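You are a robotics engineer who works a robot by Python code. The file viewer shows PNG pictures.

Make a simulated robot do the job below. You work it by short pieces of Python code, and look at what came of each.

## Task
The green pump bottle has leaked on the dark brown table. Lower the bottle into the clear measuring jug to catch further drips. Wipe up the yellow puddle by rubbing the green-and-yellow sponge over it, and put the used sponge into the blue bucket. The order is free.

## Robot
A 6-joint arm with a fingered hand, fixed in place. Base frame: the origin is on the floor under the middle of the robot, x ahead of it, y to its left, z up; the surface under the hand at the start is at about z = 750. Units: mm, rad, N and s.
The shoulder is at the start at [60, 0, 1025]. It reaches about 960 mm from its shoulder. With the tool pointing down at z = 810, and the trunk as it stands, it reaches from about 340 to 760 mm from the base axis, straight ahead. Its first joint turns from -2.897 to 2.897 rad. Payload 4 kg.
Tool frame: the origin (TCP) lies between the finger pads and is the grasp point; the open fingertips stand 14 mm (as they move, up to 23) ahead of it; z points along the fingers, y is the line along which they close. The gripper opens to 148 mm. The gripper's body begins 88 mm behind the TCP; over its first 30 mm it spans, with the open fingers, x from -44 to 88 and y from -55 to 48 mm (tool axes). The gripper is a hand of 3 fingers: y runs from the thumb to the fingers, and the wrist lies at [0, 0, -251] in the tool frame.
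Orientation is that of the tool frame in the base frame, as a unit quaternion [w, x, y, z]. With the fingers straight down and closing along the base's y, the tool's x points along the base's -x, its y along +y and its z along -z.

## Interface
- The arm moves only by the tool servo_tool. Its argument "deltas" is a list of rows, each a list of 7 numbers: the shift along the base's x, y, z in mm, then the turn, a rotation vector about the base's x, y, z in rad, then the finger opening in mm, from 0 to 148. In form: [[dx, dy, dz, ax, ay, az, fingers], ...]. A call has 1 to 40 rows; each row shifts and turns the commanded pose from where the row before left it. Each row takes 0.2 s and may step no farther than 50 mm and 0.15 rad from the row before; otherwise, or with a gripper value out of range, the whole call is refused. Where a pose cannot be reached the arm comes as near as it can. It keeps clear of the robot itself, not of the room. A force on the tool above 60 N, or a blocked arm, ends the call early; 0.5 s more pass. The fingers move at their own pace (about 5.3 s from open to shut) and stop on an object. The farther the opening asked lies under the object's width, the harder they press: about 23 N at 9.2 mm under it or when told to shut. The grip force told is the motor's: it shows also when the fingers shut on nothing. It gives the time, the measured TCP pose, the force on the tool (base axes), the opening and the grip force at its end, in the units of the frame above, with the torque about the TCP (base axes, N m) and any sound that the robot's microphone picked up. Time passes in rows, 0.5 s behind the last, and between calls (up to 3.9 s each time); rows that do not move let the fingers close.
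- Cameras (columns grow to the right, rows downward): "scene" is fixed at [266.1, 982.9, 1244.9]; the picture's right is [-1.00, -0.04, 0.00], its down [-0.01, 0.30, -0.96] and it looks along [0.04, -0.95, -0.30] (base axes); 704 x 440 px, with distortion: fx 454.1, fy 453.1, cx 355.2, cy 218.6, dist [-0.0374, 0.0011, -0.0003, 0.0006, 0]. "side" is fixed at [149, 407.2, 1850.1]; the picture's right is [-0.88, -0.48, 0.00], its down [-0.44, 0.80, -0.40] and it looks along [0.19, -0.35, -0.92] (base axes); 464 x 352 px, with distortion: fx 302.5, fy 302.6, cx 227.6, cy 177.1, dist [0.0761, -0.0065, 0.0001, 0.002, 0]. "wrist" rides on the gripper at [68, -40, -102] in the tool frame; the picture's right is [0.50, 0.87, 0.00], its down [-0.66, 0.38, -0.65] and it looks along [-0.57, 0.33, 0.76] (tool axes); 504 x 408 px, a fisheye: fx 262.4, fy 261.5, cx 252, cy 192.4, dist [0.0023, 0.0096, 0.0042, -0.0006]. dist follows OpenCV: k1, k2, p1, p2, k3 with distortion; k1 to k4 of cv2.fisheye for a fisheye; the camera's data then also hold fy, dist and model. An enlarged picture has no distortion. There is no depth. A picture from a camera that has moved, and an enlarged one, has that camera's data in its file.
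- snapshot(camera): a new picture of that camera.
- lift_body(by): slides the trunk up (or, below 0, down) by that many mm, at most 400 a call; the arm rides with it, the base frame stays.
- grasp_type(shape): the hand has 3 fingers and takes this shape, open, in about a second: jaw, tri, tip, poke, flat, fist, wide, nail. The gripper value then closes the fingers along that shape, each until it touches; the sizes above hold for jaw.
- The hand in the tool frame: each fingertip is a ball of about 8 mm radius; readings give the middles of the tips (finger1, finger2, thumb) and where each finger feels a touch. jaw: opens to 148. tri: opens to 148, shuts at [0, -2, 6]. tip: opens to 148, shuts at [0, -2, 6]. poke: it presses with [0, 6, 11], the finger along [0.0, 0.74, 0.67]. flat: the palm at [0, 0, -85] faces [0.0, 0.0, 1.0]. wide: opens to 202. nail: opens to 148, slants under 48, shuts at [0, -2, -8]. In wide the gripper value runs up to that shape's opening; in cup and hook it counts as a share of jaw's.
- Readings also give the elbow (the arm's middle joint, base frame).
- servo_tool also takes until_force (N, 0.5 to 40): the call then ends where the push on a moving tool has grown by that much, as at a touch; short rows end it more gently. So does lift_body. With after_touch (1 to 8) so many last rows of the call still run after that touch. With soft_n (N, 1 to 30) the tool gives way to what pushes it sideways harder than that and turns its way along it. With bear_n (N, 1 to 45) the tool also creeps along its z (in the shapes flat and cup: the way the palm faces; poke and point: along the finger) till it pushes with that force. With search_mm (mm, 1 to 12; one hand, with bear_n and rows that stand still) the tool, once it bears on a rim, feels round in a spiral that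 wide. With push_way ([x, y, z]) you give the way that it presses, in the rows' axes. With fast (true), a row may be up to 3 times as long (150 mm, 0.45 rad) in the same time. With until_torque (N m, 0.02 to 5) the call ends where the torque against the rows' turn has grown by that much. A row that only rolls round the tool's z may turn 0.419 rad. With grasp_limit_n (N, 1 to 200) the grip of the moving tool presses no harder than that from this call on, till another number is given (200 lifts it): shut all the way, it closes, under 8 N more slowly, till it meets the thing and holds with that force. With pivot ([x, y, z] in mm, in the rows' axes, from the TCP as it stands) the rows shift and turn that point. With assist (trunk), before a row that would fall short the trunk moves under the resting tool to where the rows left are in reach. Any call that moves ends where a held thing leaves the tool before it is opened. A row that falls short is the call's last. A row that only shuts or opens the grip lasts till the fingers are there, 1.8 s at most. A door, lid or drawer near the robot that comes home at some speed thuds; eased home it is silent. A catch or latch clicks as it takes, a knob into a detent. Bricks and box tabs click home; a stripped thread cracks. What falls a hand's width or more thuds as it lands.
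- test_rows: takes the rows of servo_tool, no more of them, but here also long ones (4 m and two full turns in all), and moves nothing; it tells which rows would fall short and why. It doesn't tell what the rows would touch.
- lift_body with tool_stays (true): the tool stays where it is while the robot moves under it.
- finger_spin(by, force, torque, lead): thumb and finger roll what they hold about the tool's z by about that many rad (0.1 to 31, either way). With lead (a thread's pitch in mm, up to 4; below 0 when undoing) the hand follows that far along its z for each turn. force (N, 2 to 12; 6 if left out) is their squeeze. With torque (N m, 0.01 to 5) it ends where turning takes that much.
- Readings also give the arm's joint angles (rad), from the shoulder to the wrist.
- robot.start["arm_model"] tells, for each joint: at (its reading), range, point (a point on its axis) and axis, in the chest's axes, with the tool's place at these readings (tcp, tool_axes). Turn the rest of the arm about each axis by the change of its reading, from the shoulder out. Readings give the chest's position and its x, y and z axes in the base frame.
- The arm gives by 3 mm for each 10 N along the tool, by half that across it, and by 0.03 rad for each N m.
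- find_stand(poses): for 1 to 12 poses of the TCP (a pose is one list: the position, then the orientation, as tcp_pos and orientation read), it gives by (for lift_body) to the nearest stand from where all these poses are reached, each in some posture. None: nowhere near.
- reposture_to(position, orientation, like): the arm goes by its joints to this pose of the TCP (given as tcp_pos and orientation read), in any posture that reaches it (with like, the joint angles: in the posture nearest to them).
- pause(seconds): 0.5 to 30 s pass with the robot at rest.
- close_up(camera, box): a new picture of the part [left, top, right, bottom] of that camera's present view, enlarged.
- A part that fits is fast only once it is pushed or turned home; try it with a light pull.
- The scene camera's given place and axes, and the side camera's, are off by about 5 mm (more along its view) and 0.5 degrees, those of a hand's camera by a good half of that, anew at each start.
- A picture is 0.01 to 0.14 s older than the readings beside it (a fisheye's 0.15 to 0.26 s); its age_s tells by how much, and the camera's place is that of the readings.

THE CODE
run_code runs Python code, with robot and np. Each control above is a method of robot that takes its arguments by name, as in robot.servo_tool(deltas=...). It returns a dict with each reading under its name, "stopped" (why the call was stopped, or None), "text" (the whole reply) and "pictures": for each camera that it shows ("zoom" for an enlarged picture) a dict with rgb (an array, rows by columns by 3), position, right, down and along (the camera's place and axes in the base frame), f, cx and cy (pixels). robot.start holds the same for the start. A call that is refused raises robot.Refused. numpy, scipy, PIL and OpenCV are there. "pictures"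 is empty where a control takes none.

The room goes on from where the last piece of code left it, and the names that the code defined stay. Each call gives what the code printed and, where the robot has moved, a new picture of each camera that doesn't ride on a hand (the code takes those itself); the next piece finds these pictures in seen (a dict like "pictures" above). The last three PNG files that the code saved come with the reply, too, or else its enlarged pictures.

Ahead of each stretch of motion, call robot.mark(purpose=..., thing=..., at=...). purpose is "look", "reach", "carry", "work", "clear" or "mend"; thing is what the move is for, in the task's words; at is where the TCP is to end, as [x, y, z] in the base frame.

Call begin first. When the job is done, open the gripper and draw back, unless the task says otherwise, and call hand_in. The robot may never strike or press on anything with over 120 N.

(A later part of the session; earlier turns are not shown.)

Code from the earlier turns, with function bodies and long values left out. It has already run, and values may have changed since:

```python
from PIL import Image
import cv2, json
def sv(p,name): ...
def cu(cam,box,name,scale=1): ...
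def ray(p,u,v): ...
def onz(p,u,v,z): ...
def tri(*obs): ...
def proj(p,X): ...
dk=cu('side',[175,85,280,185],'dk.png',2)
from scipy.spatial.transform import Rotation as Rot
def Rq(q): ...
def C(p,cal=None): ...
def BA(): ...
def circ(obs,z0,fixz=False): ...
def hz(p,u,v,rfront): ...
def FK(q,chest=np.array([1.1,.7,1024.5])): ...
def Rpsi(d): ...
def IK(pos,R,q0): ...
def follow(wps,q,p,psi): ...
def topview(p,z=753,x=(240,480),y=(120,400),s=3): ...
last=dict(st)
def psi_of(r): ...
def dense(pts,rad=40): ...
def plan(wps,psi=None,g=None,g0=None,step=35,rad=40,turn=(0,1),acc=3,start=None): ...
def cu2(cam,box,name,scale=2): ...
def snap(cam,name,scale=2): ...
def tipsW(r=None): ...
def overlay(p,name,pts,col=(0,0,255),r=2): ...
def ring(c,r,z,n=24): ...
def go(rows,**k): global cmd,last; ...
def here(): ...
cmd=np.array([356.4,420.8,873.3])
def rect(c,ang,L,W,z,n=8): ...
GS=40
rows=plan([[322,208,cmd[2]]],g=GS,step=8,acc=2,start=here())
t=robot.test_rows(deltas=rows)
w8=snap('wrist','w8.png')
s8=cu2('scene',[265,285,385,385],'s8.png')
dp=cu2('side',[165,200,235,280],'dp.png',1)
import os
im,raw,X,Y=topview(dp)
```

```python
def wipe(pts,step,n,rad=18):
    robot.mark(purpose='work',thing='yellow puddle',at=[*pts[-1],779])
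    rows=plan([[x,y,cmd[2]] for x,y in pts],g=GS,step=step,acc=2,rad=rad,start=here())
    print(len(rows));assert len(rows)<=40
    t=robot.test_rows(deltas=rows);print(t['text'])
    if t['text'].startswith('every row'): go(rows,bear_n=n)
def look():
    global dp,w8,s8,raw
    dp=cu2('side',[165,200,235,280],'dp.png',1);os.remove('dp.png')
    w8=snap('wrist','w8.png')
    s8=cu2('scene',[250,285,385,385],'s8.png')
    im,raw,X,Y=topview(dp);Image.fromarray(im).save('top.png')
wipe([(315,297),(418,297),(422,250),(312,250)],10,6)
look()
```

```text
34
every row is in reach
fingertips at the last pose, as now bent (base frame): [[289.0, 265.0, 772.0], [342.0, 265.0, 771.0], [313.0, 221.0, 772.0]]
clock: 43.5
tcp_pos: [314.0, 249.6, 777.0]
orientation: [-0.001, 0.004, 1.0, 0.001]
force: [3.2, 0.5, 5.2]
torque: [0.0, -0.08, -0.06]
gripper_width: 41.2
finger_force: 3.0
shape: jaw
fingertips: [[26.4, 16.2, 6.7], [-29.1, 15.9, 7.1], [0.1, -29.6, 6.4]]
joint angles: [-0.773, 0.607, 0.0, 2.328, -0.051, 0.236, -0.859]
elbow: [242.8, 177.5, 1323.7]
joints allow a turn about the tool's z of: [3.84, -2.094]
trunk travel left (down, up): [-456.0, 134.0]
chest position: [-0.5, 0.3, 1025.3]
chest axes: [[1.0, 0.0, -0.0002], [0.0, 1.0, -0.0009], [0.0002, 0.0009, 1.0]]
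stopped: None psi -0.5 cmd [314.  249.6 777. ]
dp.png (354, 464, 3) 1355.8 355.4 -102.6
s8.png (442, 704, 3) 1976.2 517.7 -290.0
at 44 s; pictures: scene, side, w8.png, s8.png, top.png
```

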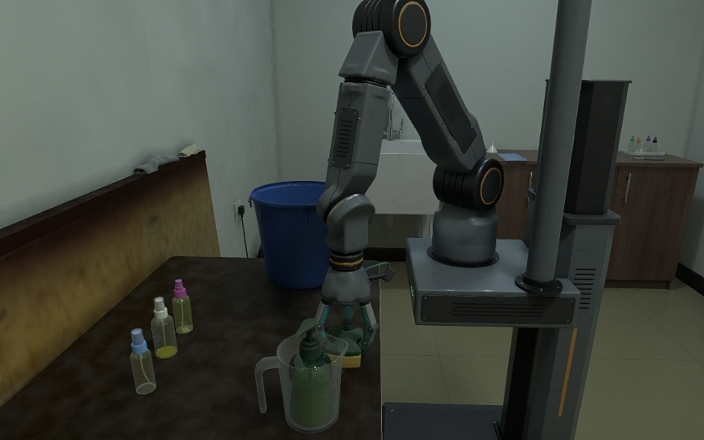

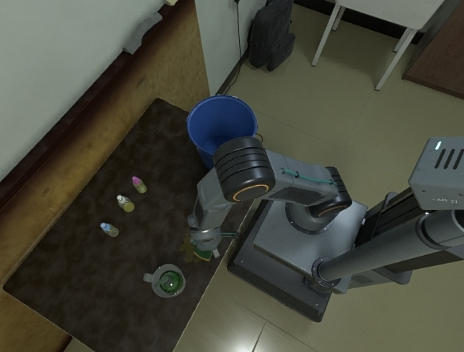

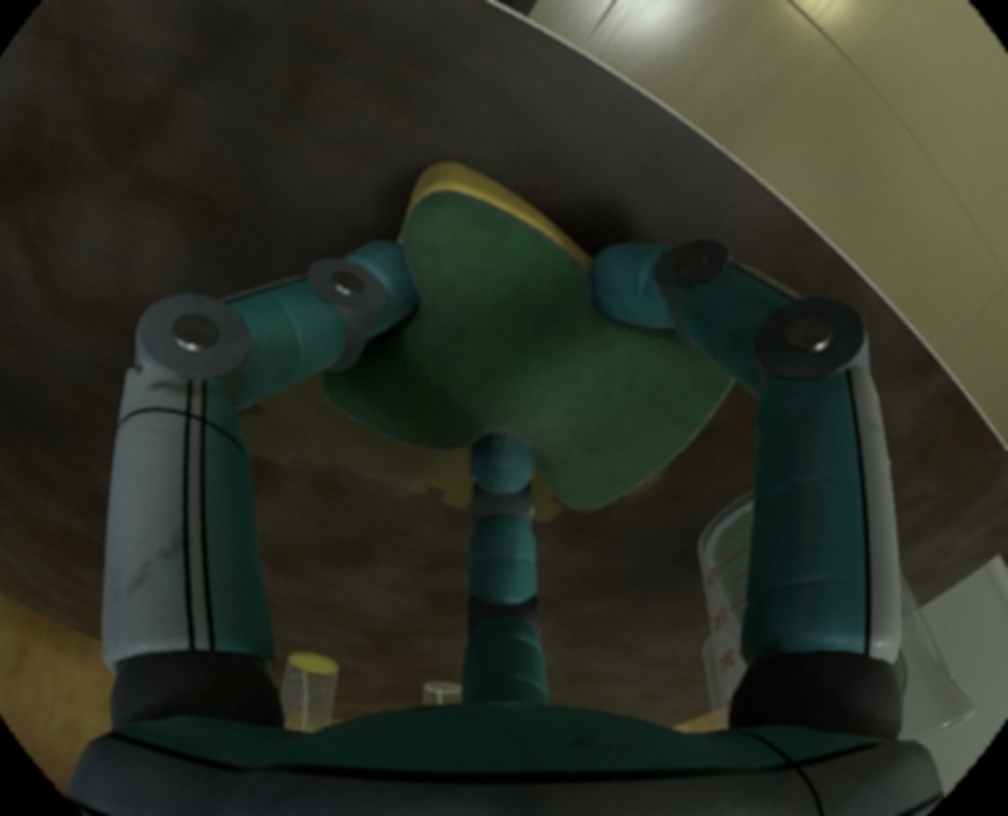

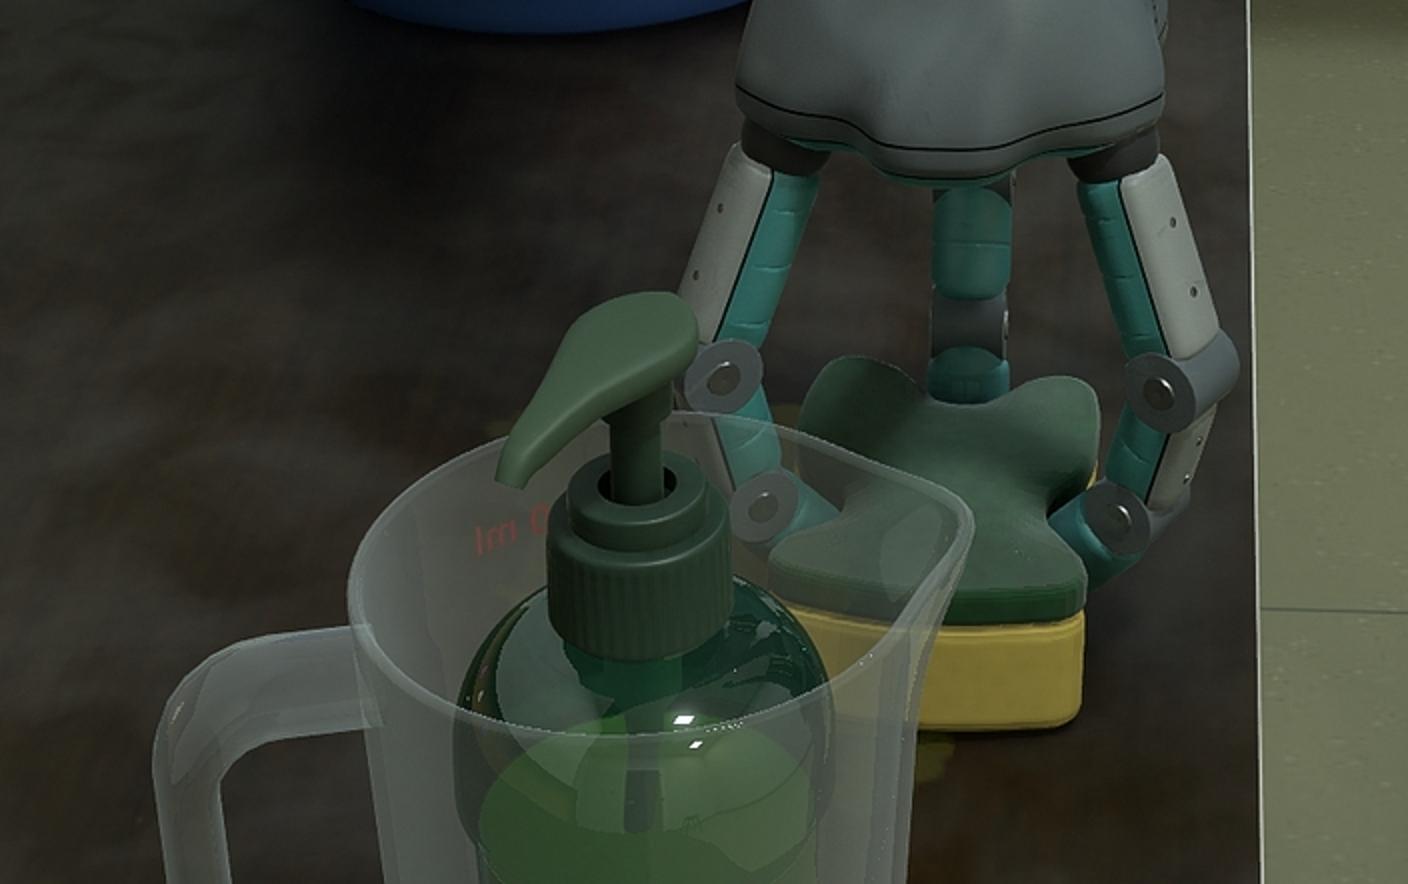

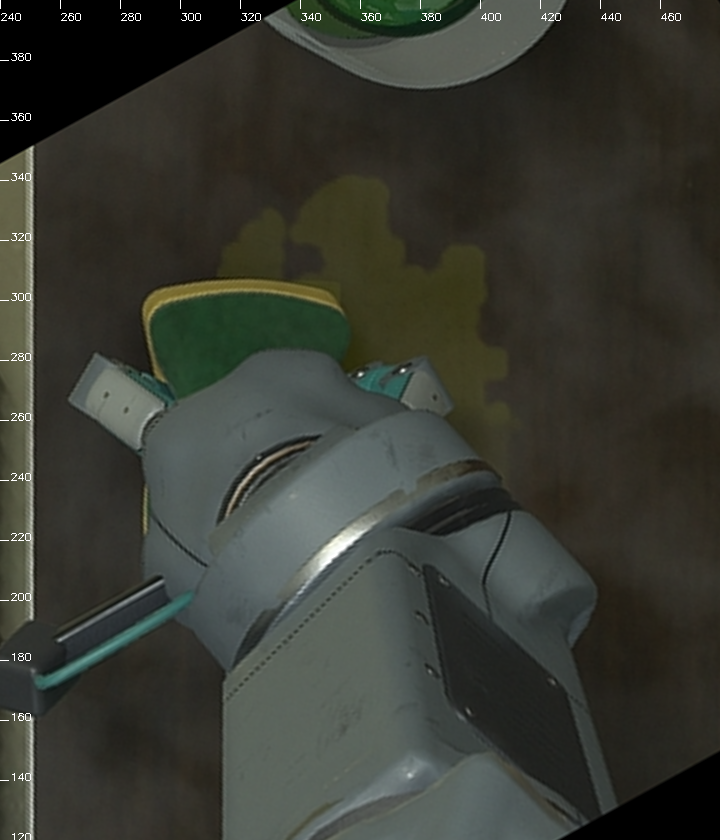

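```python
raw_prev=raw.copy()
wipe([(316,303),(412,303),(412,255),(312,255),(318,203),(432,200)],12.5,6.5)
look()
def yel(raw):
    f=cv2.GaussianBlur(raw.astype(float),(0,0),2);return (f[...,1]-f[...,2])
for (x,y) in [(355,325),(390,305),(380,285),(340,280),(320,255),(340,230),(350,200),(440,320),(280,300),(300,350)]:
    i,j=(400-y)*3,(x-240)*3;print((x,y),raw_prev[i-6:i+6,j-6:j+6].mean((0,1)).round(),raw[i-6:i+6,j-6:j+6].mean((0,1)).round())
```

```text
36
every row is in reach
fingertips at the last pose, as now bent (base frame): [[406.0, 217.0, 767.0], [461.0, 216.0, 767.0], [432.0, 170.0, 768.0]]
clock: 51.4
tcp_pos: [428.1, 199.5, 774.8]
orientation: [-0.004, 0.004, 1.0, -0.001]
force: [-4.4, 0.4, 7.6]
torque: [0.04, 0.12, 0.04]
gripper_width: 41.2
finger_force: 4.4
shape: jaw
fingertips: [[28.8, 16.1, 6.9], [-24.2, 16.0, 5.7], [0.1, -29.3, 5.8]]
joint angles: [-0.492, 0.686, 0.0, 2.098, -0.093, 0.422, -1.192]
elbow: [307.1, 129.9, 1300.9]
joints allow a turn about the tool's z of: [4.189, -1.745]
trunk travel left (down, up): [-456.0, 134.0]
chest position: [-0.9, 0.2, 1025.3]
chest axes: [[1.0, 0.0, 0.0002], [0.0, 1.0, -0.0008], [-0.0002, 0.0008, 1.0]]
stopped: None psi -0.5 cmd [428.1 199.5 774.8]
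dp.png (354, 464, 3) 1355.8 355.4 -102.6
s8.png (442, 704, 3) 1976.2 517.7 -290.0
(355, 325) [59. 57. 32.] [53. 49. 35.]
(390, 305) [55. 54. 24.] [47. 44. 26.]
(380, 285) [60. 58. 33.] [54. 50. 35.]
(340, 280) [72. 81. 78.] [48. 45. 31.]
(320, 255) [88. 97. 95.] [57. 54. 42.]
(340, 230) [120. 132. 129.] [52. 48. 37.]
(350, 200) [85. 93. 86.] [48. 44. 33.]
(440, 320) [47. 45. 37.] [46. 44. 36.]
(280, 300) [44. 41. 35.] [49. 46. 39.]
(300, 350) [51. 49. 41.] [52. 49. 42.]
at 51 s; pictures: scene, side, w8.png, s8.png, top.png
```

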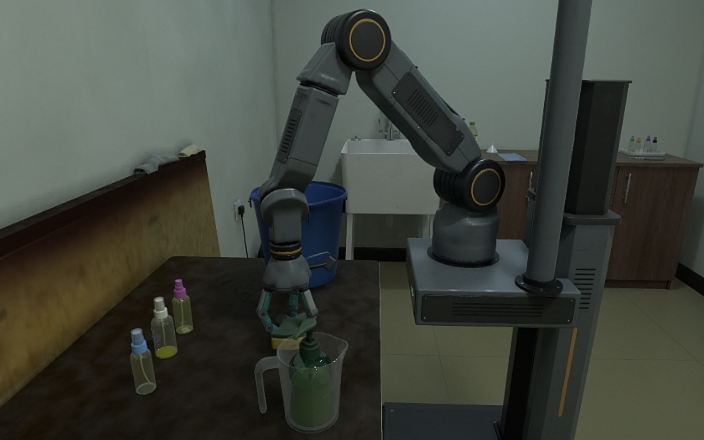

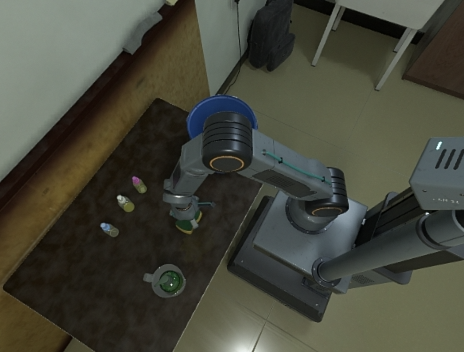

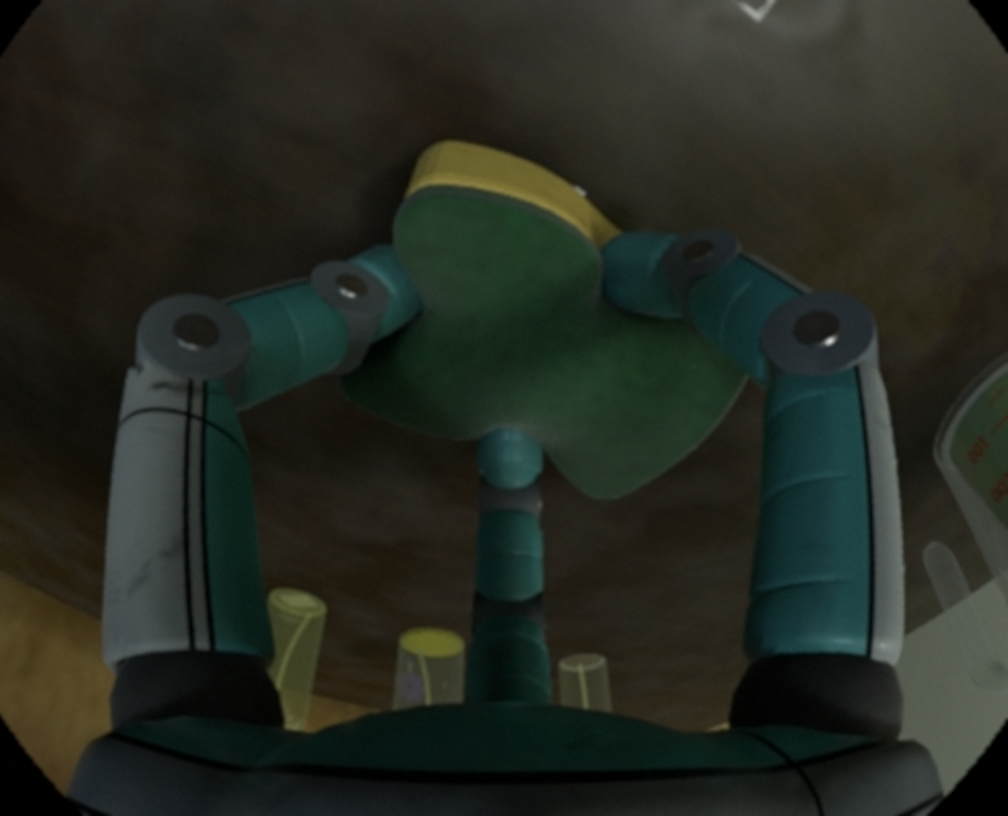

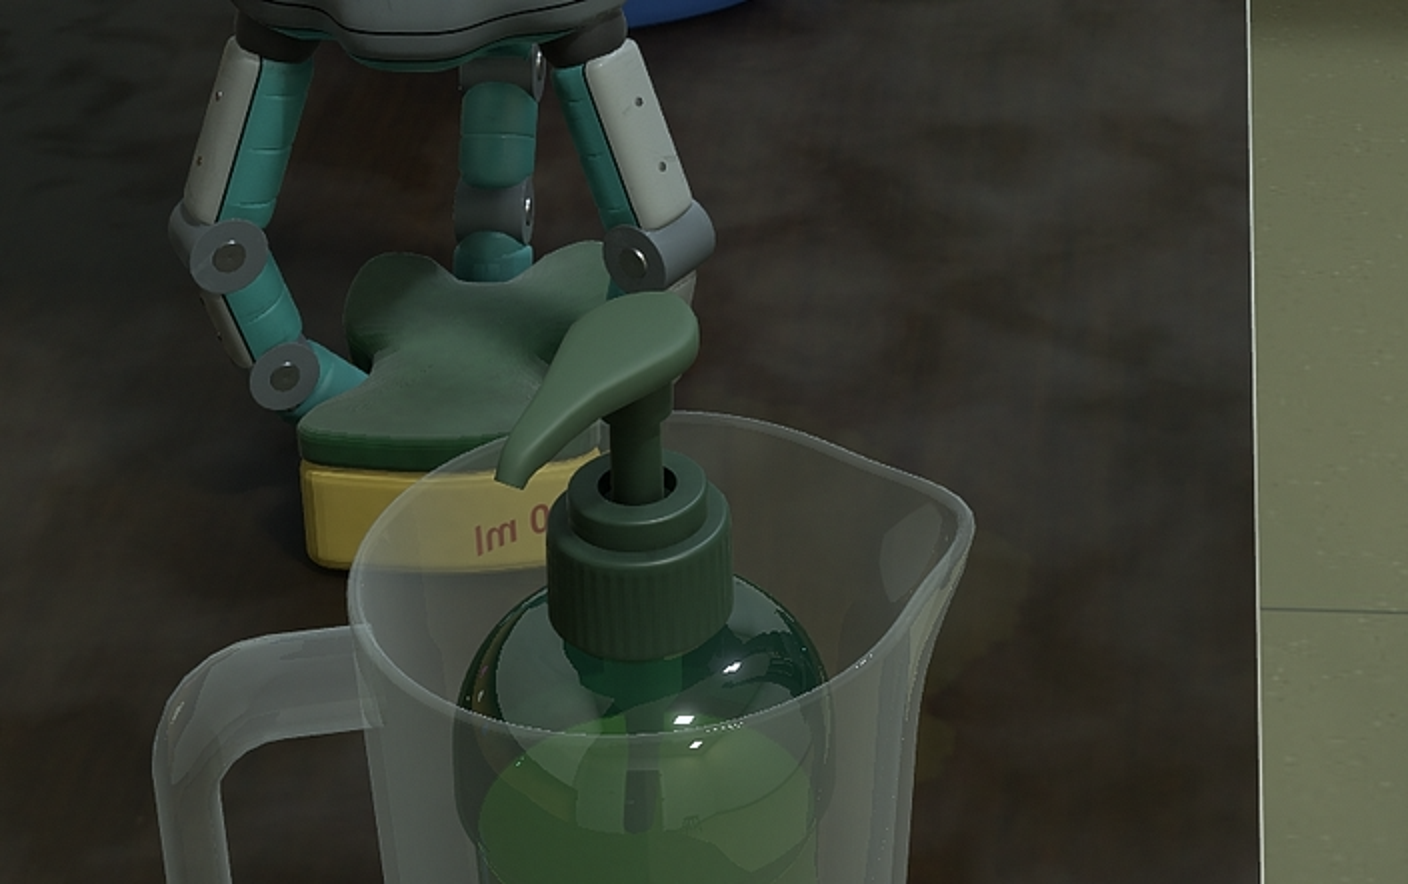

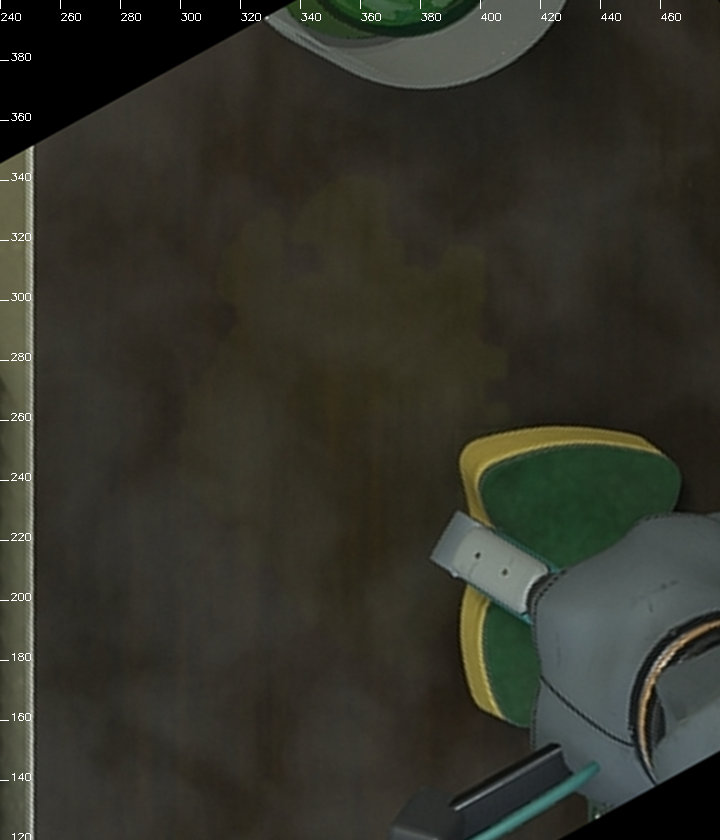

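```python
raw_prev=raw.copy()
wipe([(318,203),(310,262),(414,266),(412,303),(308,303)],11.5,6)
if not last['stopped']:
    wipe([(412,301),(414,262),(310,260),(318,203),(436,200)],11.5,6)
look()
def chroma(raw,name):
    f=cv2.GaussianBlur(raw.astype(float),(0,0),2);c=f[...,1]-f[...,2]
    Image.fromarray(np.hstack([np.clip(raw.astype(float)*2.6,0,255).astype('uint8'),np.repeat(np.clip((c-2)*14,0,255).astype('uint8')[...,None],3,2)])).save(name)
chroma(raw,'chroma.png')
for (x,y) in [(355,325),(390,305),(380,285),(340,280),(320,255),(340,230),(350,200),(440,320),(280,300),(300,350)]:
    i,j=(400-y)*3,(x-240)*3;print((x,y),raw_prev[i-6:i+6,j-6:j+6].mean((0,1)).round(),raw[i-6:i+6,j-6:j+6].mean((0,1)).round())
```

```text
35
every row is in reach
fingertips at the last pose, as now bent (base frame): [[283.0, 320.0, 766.0], [336.0, 320.0, 766.0], [312.0, 275.0, 766.0]]
clock: 59.1
tcp_pos: [313.9, 303.5, 775.0]
orientation: [0.0, 0.003, 1.0, 0.001]
force: [4.1, 0.2, 6.3]
torque: [-0.01, -0.08, -0.01]
gripper_width: 40.7
finger_force: 1.4
shape: jaw
fingertips: [[25.7, 15.5, 7.0], [-31.1, 16.1, 6.9], [0.5, -29.8, 6.2]]
joint angles: [-0.874, 0.649, 0.0, 2.194, -0.08, 0.34, -0.78]
elbow: [230.0, 207.0, 1317.9]
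joints allow a turn about the tool's z of: [3.84, -2.269]
trunk travel left (down, up): [-456.0, 134.0]
chest position: [-0.5, 0.4, 1025.3]
chest axes: [[1.0, 0.0, -0.0002], [0.0, 1.0, -0.001], [0.0002, 0.001, 1.0]]
stopped: None psi -0.3 cmd [313.9 303.5 775. ]
35
every row is in reach
fingertips at the last pose, as now bent (base frame): [[408.0, 217.0, 767.0], [464.0, 216.0, 767.0], [434.0, 171.0, 767.0]]
clock: 66.8
tcp_pos: [431.5, 201.5, 775.9]
orientation: [-0.003, 0.003, 1.0, 0.0]
force: [-5.0, -0.4, 5.5]
torque: [-0.02, 0.04, 0.0]
gripper_width: 39.9
finger_force: 1.2
shape: jaw
fingertips: [[28.6, 16.8, 6.7], [-24.8, 15.0, 5.5], [-0.2, -29.2, 7.1]]
joint angles: [-0.49, 0.686, 0.0, 2.087, -0.098, 0.433, -1.196]
elbow: [305.2, 131.2, 1303.2]
joints allow a turn about the tool's z of: [4.189, -1.745]
trunk travel left (down, up): [-456.0, 134.0]
chest position: [-0.8, 0.2, 1025.3]
chest axes: [[1.0, 0.0, 0.0001], [0.0, 1.0, -0.0008], [-0.0001, 0.0008, 1.0]]
stopped: None psi -0.3 cmd [431.5 201.5 775.9]
dp.png (354, 464, 3) 1355.8 355.4 -102.6
s8.png (442, 704, 3) 1976.2 517.7 -290.0
(355, 325) [53. 49. 35.] [49. 45. 36.]
(390, 305) [47. 44. 26.] [42. 37. 27.]
(380, 285) [54. 50. 35.] [50. 45. 37.]
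(340, 280) [48. 45. 31.] [43. 39. 32.]
(320, 255) [57. 54. 42.] [54. 52. 43.]
(340, 230) [52. 48. 37.] [50. 45. 38.]
(350, 200) [48. 44. 33.] [46. 41. 34.]
(440, 320) [46. 44. 36.] [46. 44. 36.]
(280, 300) [49. 46. 39.] [50. 46. 38.]
(300, 350) [52. 49. 42.] [52. 49. 42.]
at 67 s; pictures: scene, side, s8.png, top.png, chroma.png
```

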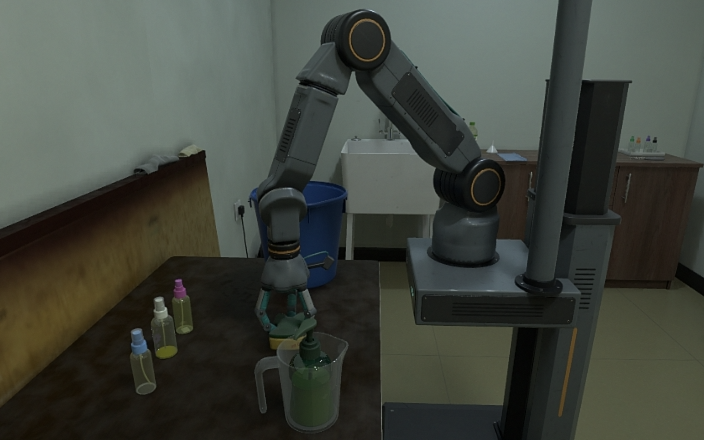

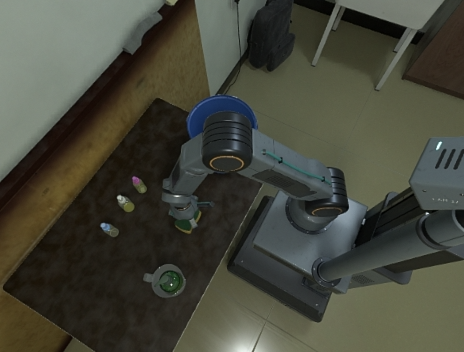

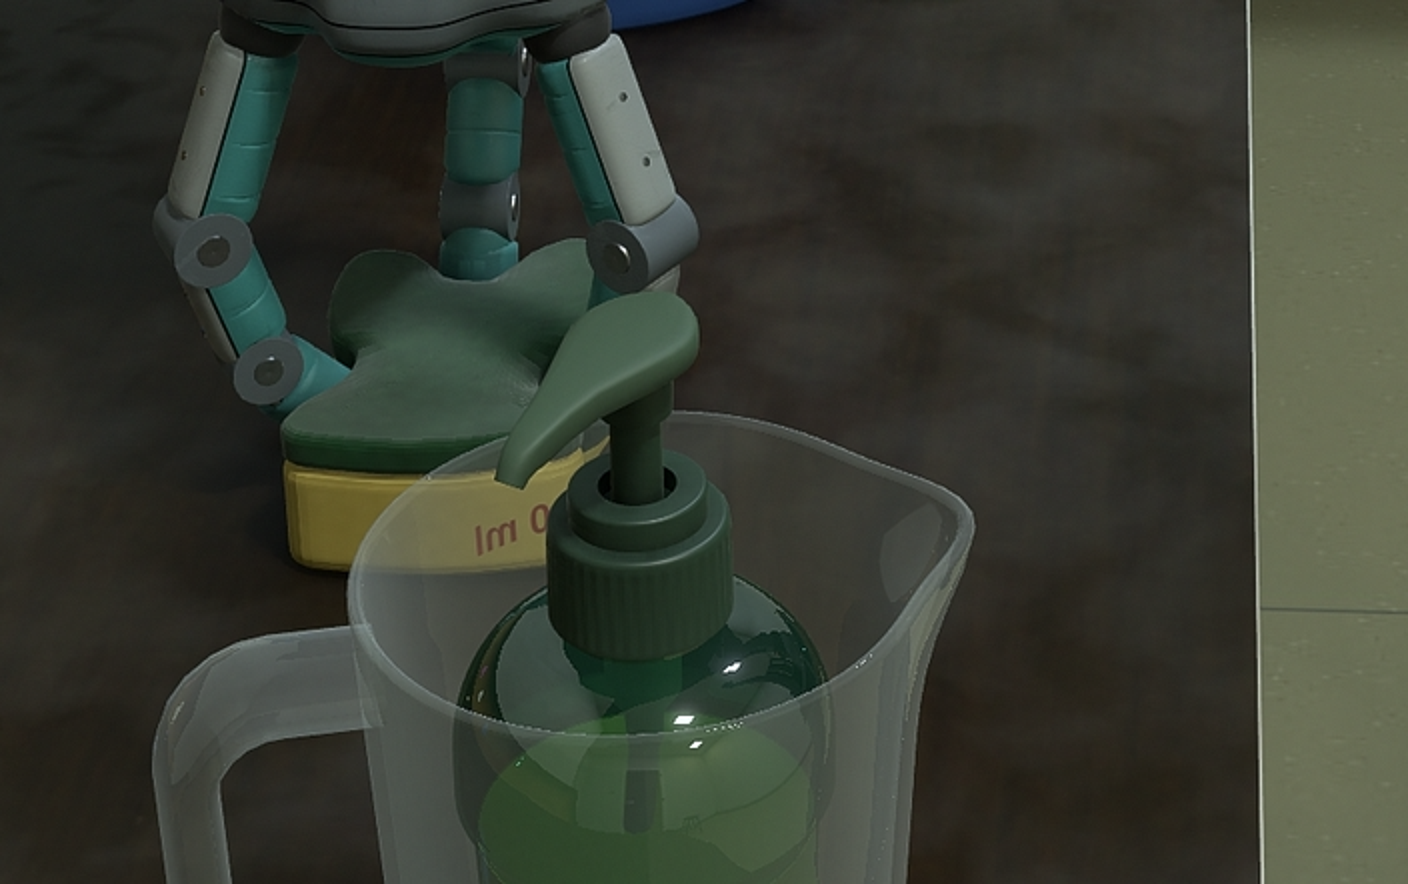

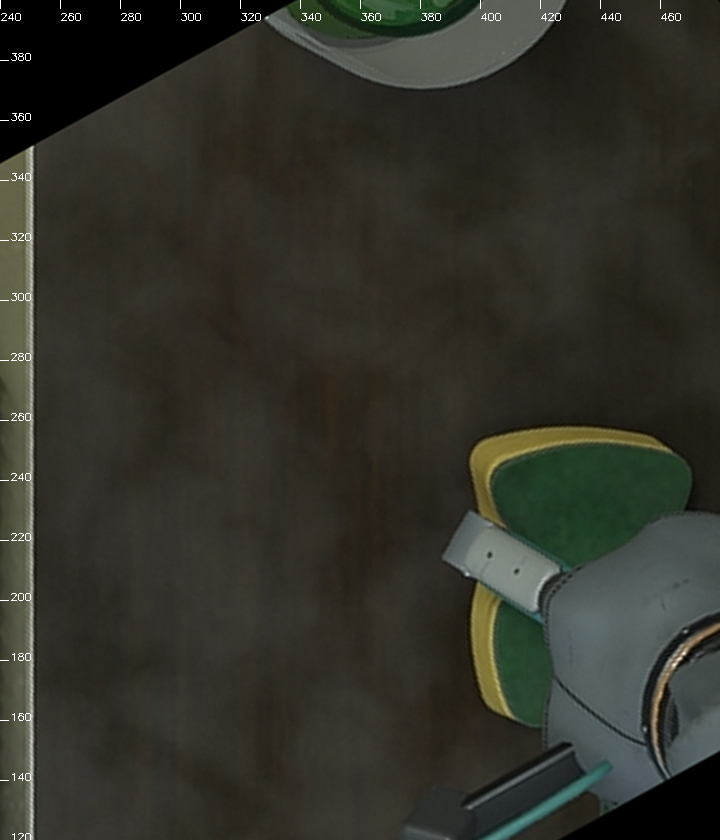

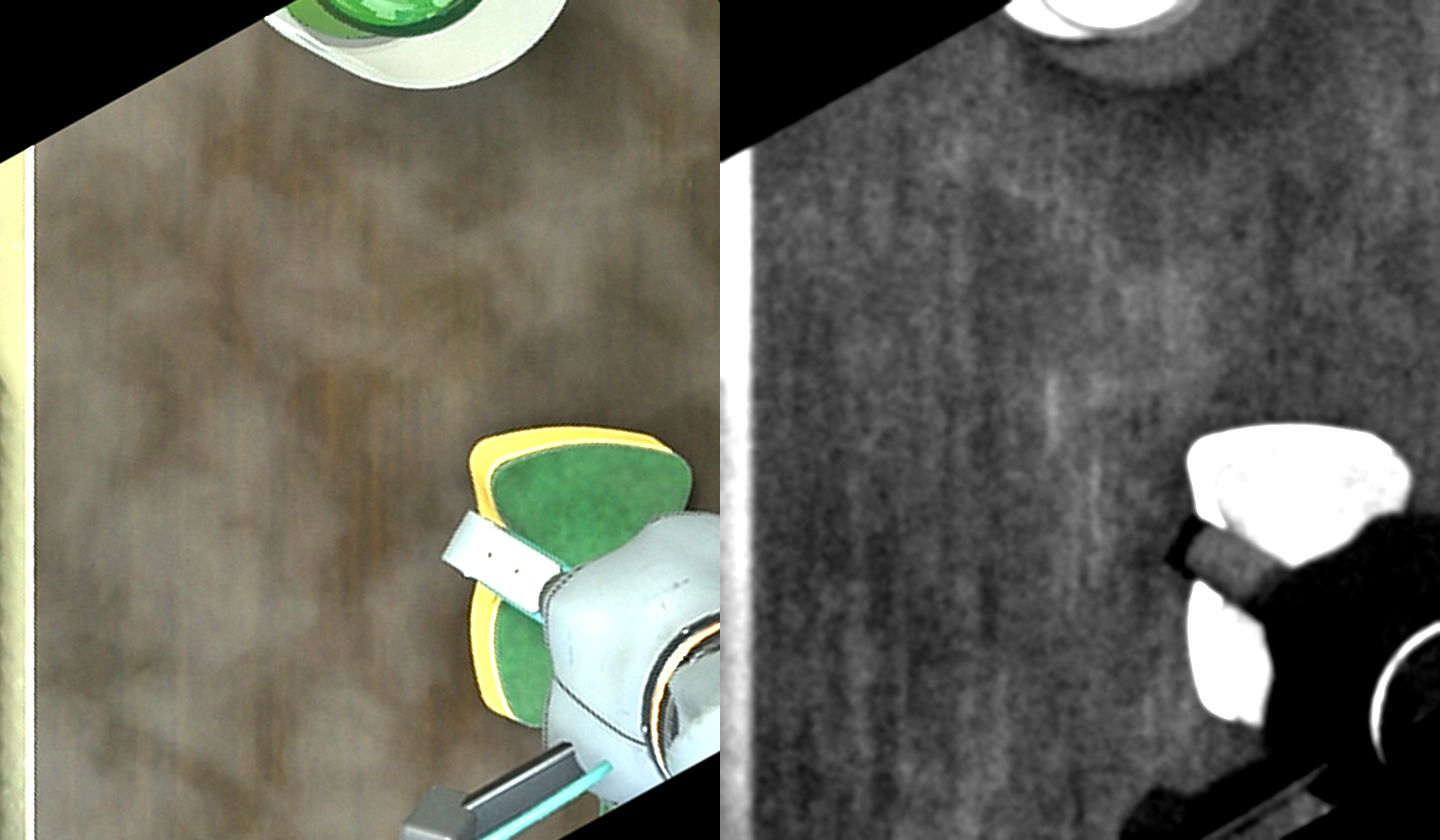

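```python
def avgtop(n=6):
    acc=[]
    for k in range(n):
        p=robot.close_up(camera='side',box=[165+k*.3,200+k*.2,235+k*.3,280+k*.2])['pictures']['zoom'];p['cam']='side';p['scale']=1
        acc.append(topview(p)[1].astype(float))
    return np.mean(acc,0)
A=avgtop()
def gm(a):
    f=cv2.GaussianBlur(a.astype(float),(0,0),3);return f[...,1]-(0.55*f[...,0]+0.45*f[...,2])
Image.fromarray(np.hstack([np.clip((gm(a)+1)*36,0,255).astype('uint8') for a in (raw_prev,A)])).save('gm.png')
for (x,y) in [(355,325),(390,305),(380,285),(340,280),(320,255),(340,230),(350,200),(440,320),(280,300),(300,350),(420,300)]:
    i,j=(400-y)*3,(x-240)*3;print((x,y),gm(raw_prev)[i-9:i+9,j-9:j+9].mean().round(2),gm(A)[i-9:i+9,j-9:j+9].mean().round(2))
```

```text
(355, 325) 4.62 1.53
(390, 305) 6.26 2.49
(380, 285) 4.63 1.37
(340, 280) 4.4 0.81
(320, 255) 3.94 1.77
(340, 230) 2.82 0.88
(350, 200) 3.21 1.13
(440, 320) 2.14 2.16
(280, 300) 1.67 1.71
(300, 350) 1.52 1.82
(420, 300) 1.83 1.91
at 67 s; pictures: gm.png
```

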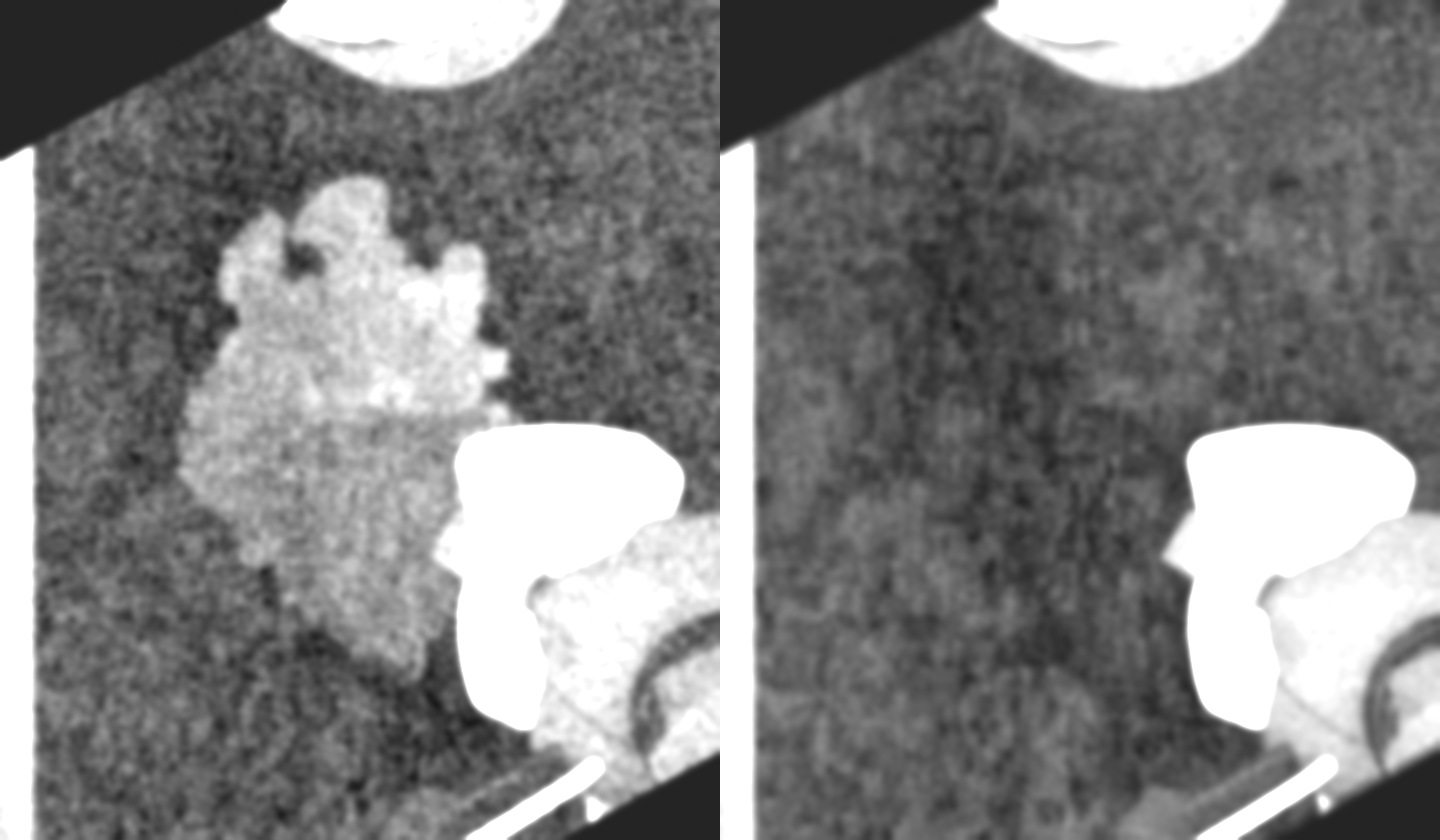

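```python
wipe([(400,225),(372,301),(402,301),(415,180)],11.5,6)
sw=cu2('scene',[235,165,355,355],'sw.png')
T=np.array(last['tcp_pos'])
overlay(sw,'sw.png',np.r_[[T+[0,0,h] for h in range(0,301,50)],ring(T,50,T[2]+200,48),ring(T,60,T[2]+251,48),ring(T,102,T[2]+118,72),ring(T,68,T[2]+40,48)])
dk2=cu2('side',[150,85,280,235],'dk2.png')
K=np.array([452.5,-91.0])
overlay(dk,'dk.png',np.r_[ring(K,83,757,48),ring(K,107,962,48)],r=1)
```

```text
24
every row is in reach
fingertips at the last pose, as now bent (base frame): [[389.0, 195.0, 767.0], [443.0, 195.0, 767.0], [418.0, 150.0, 766.0]]
clock: 72.3
tcp_pos: [418.4, 180.1, 775.8]
orientation: [-0.002, 0.004, 1.0, 0.002]
force: [-0.6, 3.5, 4.1]
torque: [0.09, -0.01, -0.05]
gripper_width: 41.5
finger_force: 2.4
shape: jaw
fingertips: [[26.4, 16.7, 7.4], [-26.6, 17.4, 7.1], [0.2, -27.7, 5.2]]
joint angles: [-0.463, 0.658, 0.0, 2.173, -0.073, 0.36, -1.21]
elbow: [301.7, 119.3, 1315.1]
joints allow a turn about the tool's z of: [4.189, -1.745]
trunk travel left (down, up): [-456.0, 134.0]
chest position: [-0.5, 0.4, 1025.3]
chest axes: [[1.0, 0.0, -0.0002], [0.0, 1.0, -0.001], [0.0002, 0.001, 1.0]]
stopped: None psi -0.5 cmd [418.4 180.1 775.8]
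sw.png (442, 704, 3) 1047.2 491.7 124.2
dk2.png (354, 464, 3) 718.9 261.8 217.2
at 72 s; pictures: scene, side, sw.png, dk2.png, dk.png
```

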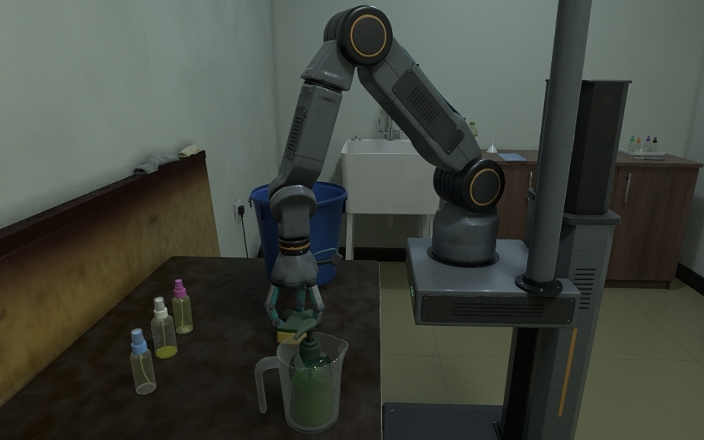

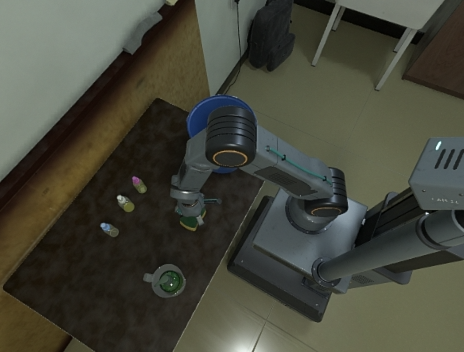

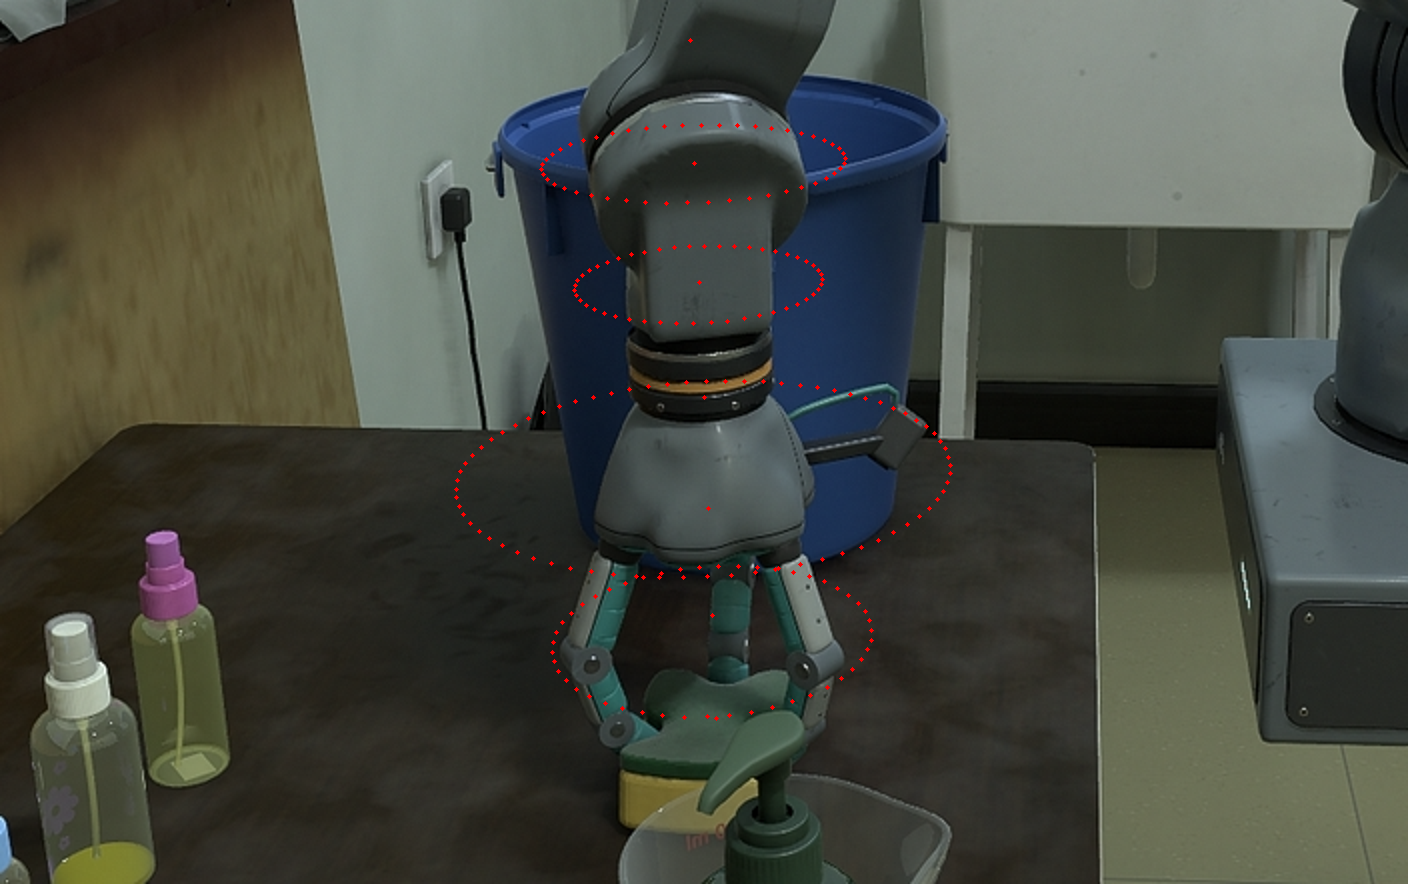

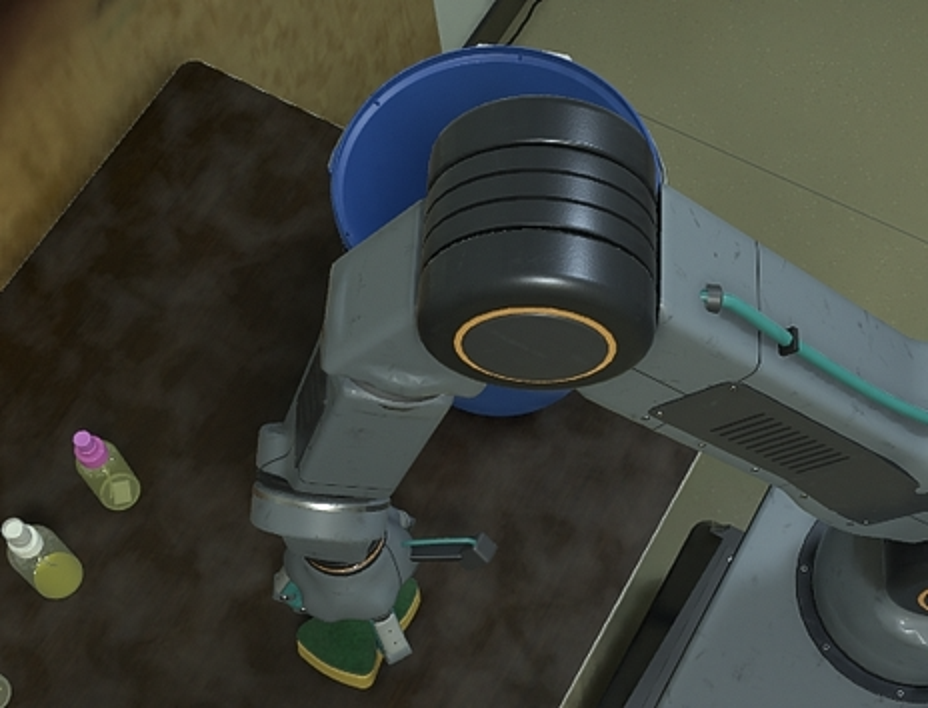

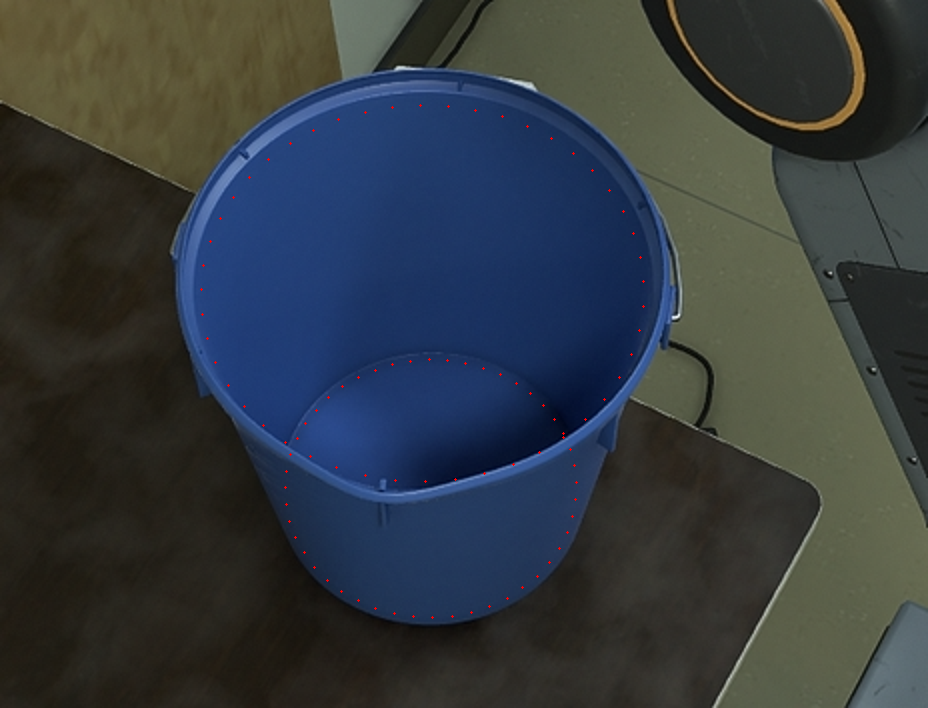

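```python
def planR(wps,R,**k):
    global Rpsi
    keep=Rpsi;Rpsi=lambda d:R
    try: return plan(wps,psi=0,**k)
    finally: Rpsi=keep
u30=np.array([np.cos(np.radians(30)),np.sin(np.radians(30)),0])
Rt=Rot.from_rotvec(np.cross([0,0,1],u30)*np.radians(10))*Rpsi(0)
print(Rt.apply([0,0,-251]),Rt.apply([88,-51,-118]))
KT=np.array([448.0,-94.0])
rows=planR([[cmd[0],cmd[1],1055],[*KT,1055],[*KT,1020]],Rt,g=GS,rad=[125,35],step=34,turn=(0.2,.9),acc=4,start=here())
t=robot.test_rows(deltas=rows+[[0,0,-46,0,0,0,GS]]*5);print(len(rows),t['text'])
if t['text'].startswith('every row'):
    robot.mark(purpose='carry',thing='green-and-yellow sponge',at=[448,-94,792])
    go(rows)
A=avgtop()
Image.fromarray(np.hstack([np.clip(A*2.6,0,255).astype('uint8'),np.repeat(np.clip((gm(A)+1)*36,0,255).astype('uint8')[...,None],3,2)])).save('gm.png')
w9=snap('wrist','w9.png');overlay(w9,'w9.png',np.r_[ring(K,85,757,48),ring(K,111,962,72)],r=1)
s9=cu2('scene',[220,90,380,300],'s9.png')
```

```text
[ 37.74631703  21.7928463  247.18674601] [-68.91653095 -39.98215401 133.86911191]
19 every row is in reach
fingertips at the last pose, as now bent (base frame): [[420.0, -79.0, 783.0], [473.0, -79.0, 775.0], [447.0, -123.0, 784.0]]
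clock: 76.7
tcp_pos: [447.2, -95.7, 1016.4]
orientation: [-0.075, -0.001, 0.996, -0.044]
force: [0.8, -0.2, -0.1]
torque: [0.0, -0.03, 0.0]
gripper_width: 40.3
finger_force: 0.3
shape: jaw
fingertips: [[28.1, 15.9, 8.4], [-29.1, 16.0, 8.0], [0.0, -30.1, 7.3]]
joint angles: [0.175, 0.278, 0.0, 1.834, -0.511, 1.377, -2.08]
elbow: [199.7, -26.0, 1393.5]
joints allow a turn about the tool's z of: [5.061, -0.873]
trunk travel left (down, up): [-456.0, 134.0]
chest position: [-0.4, -0.3, 1025.3]
chest axes: [[1.0, 0.0, -0.0003], [0.0, 1.0, -0.0003], [0.0003, 0.0003, 1.0]]
stopped: None psi 0.5 cmd [ 448.  -94. 1020.]
s9.png (442, 704, 3) 947.3 468.0 270.4
at 77 s; pictures: scene, side, gm.png, w9.png, s9.png
```

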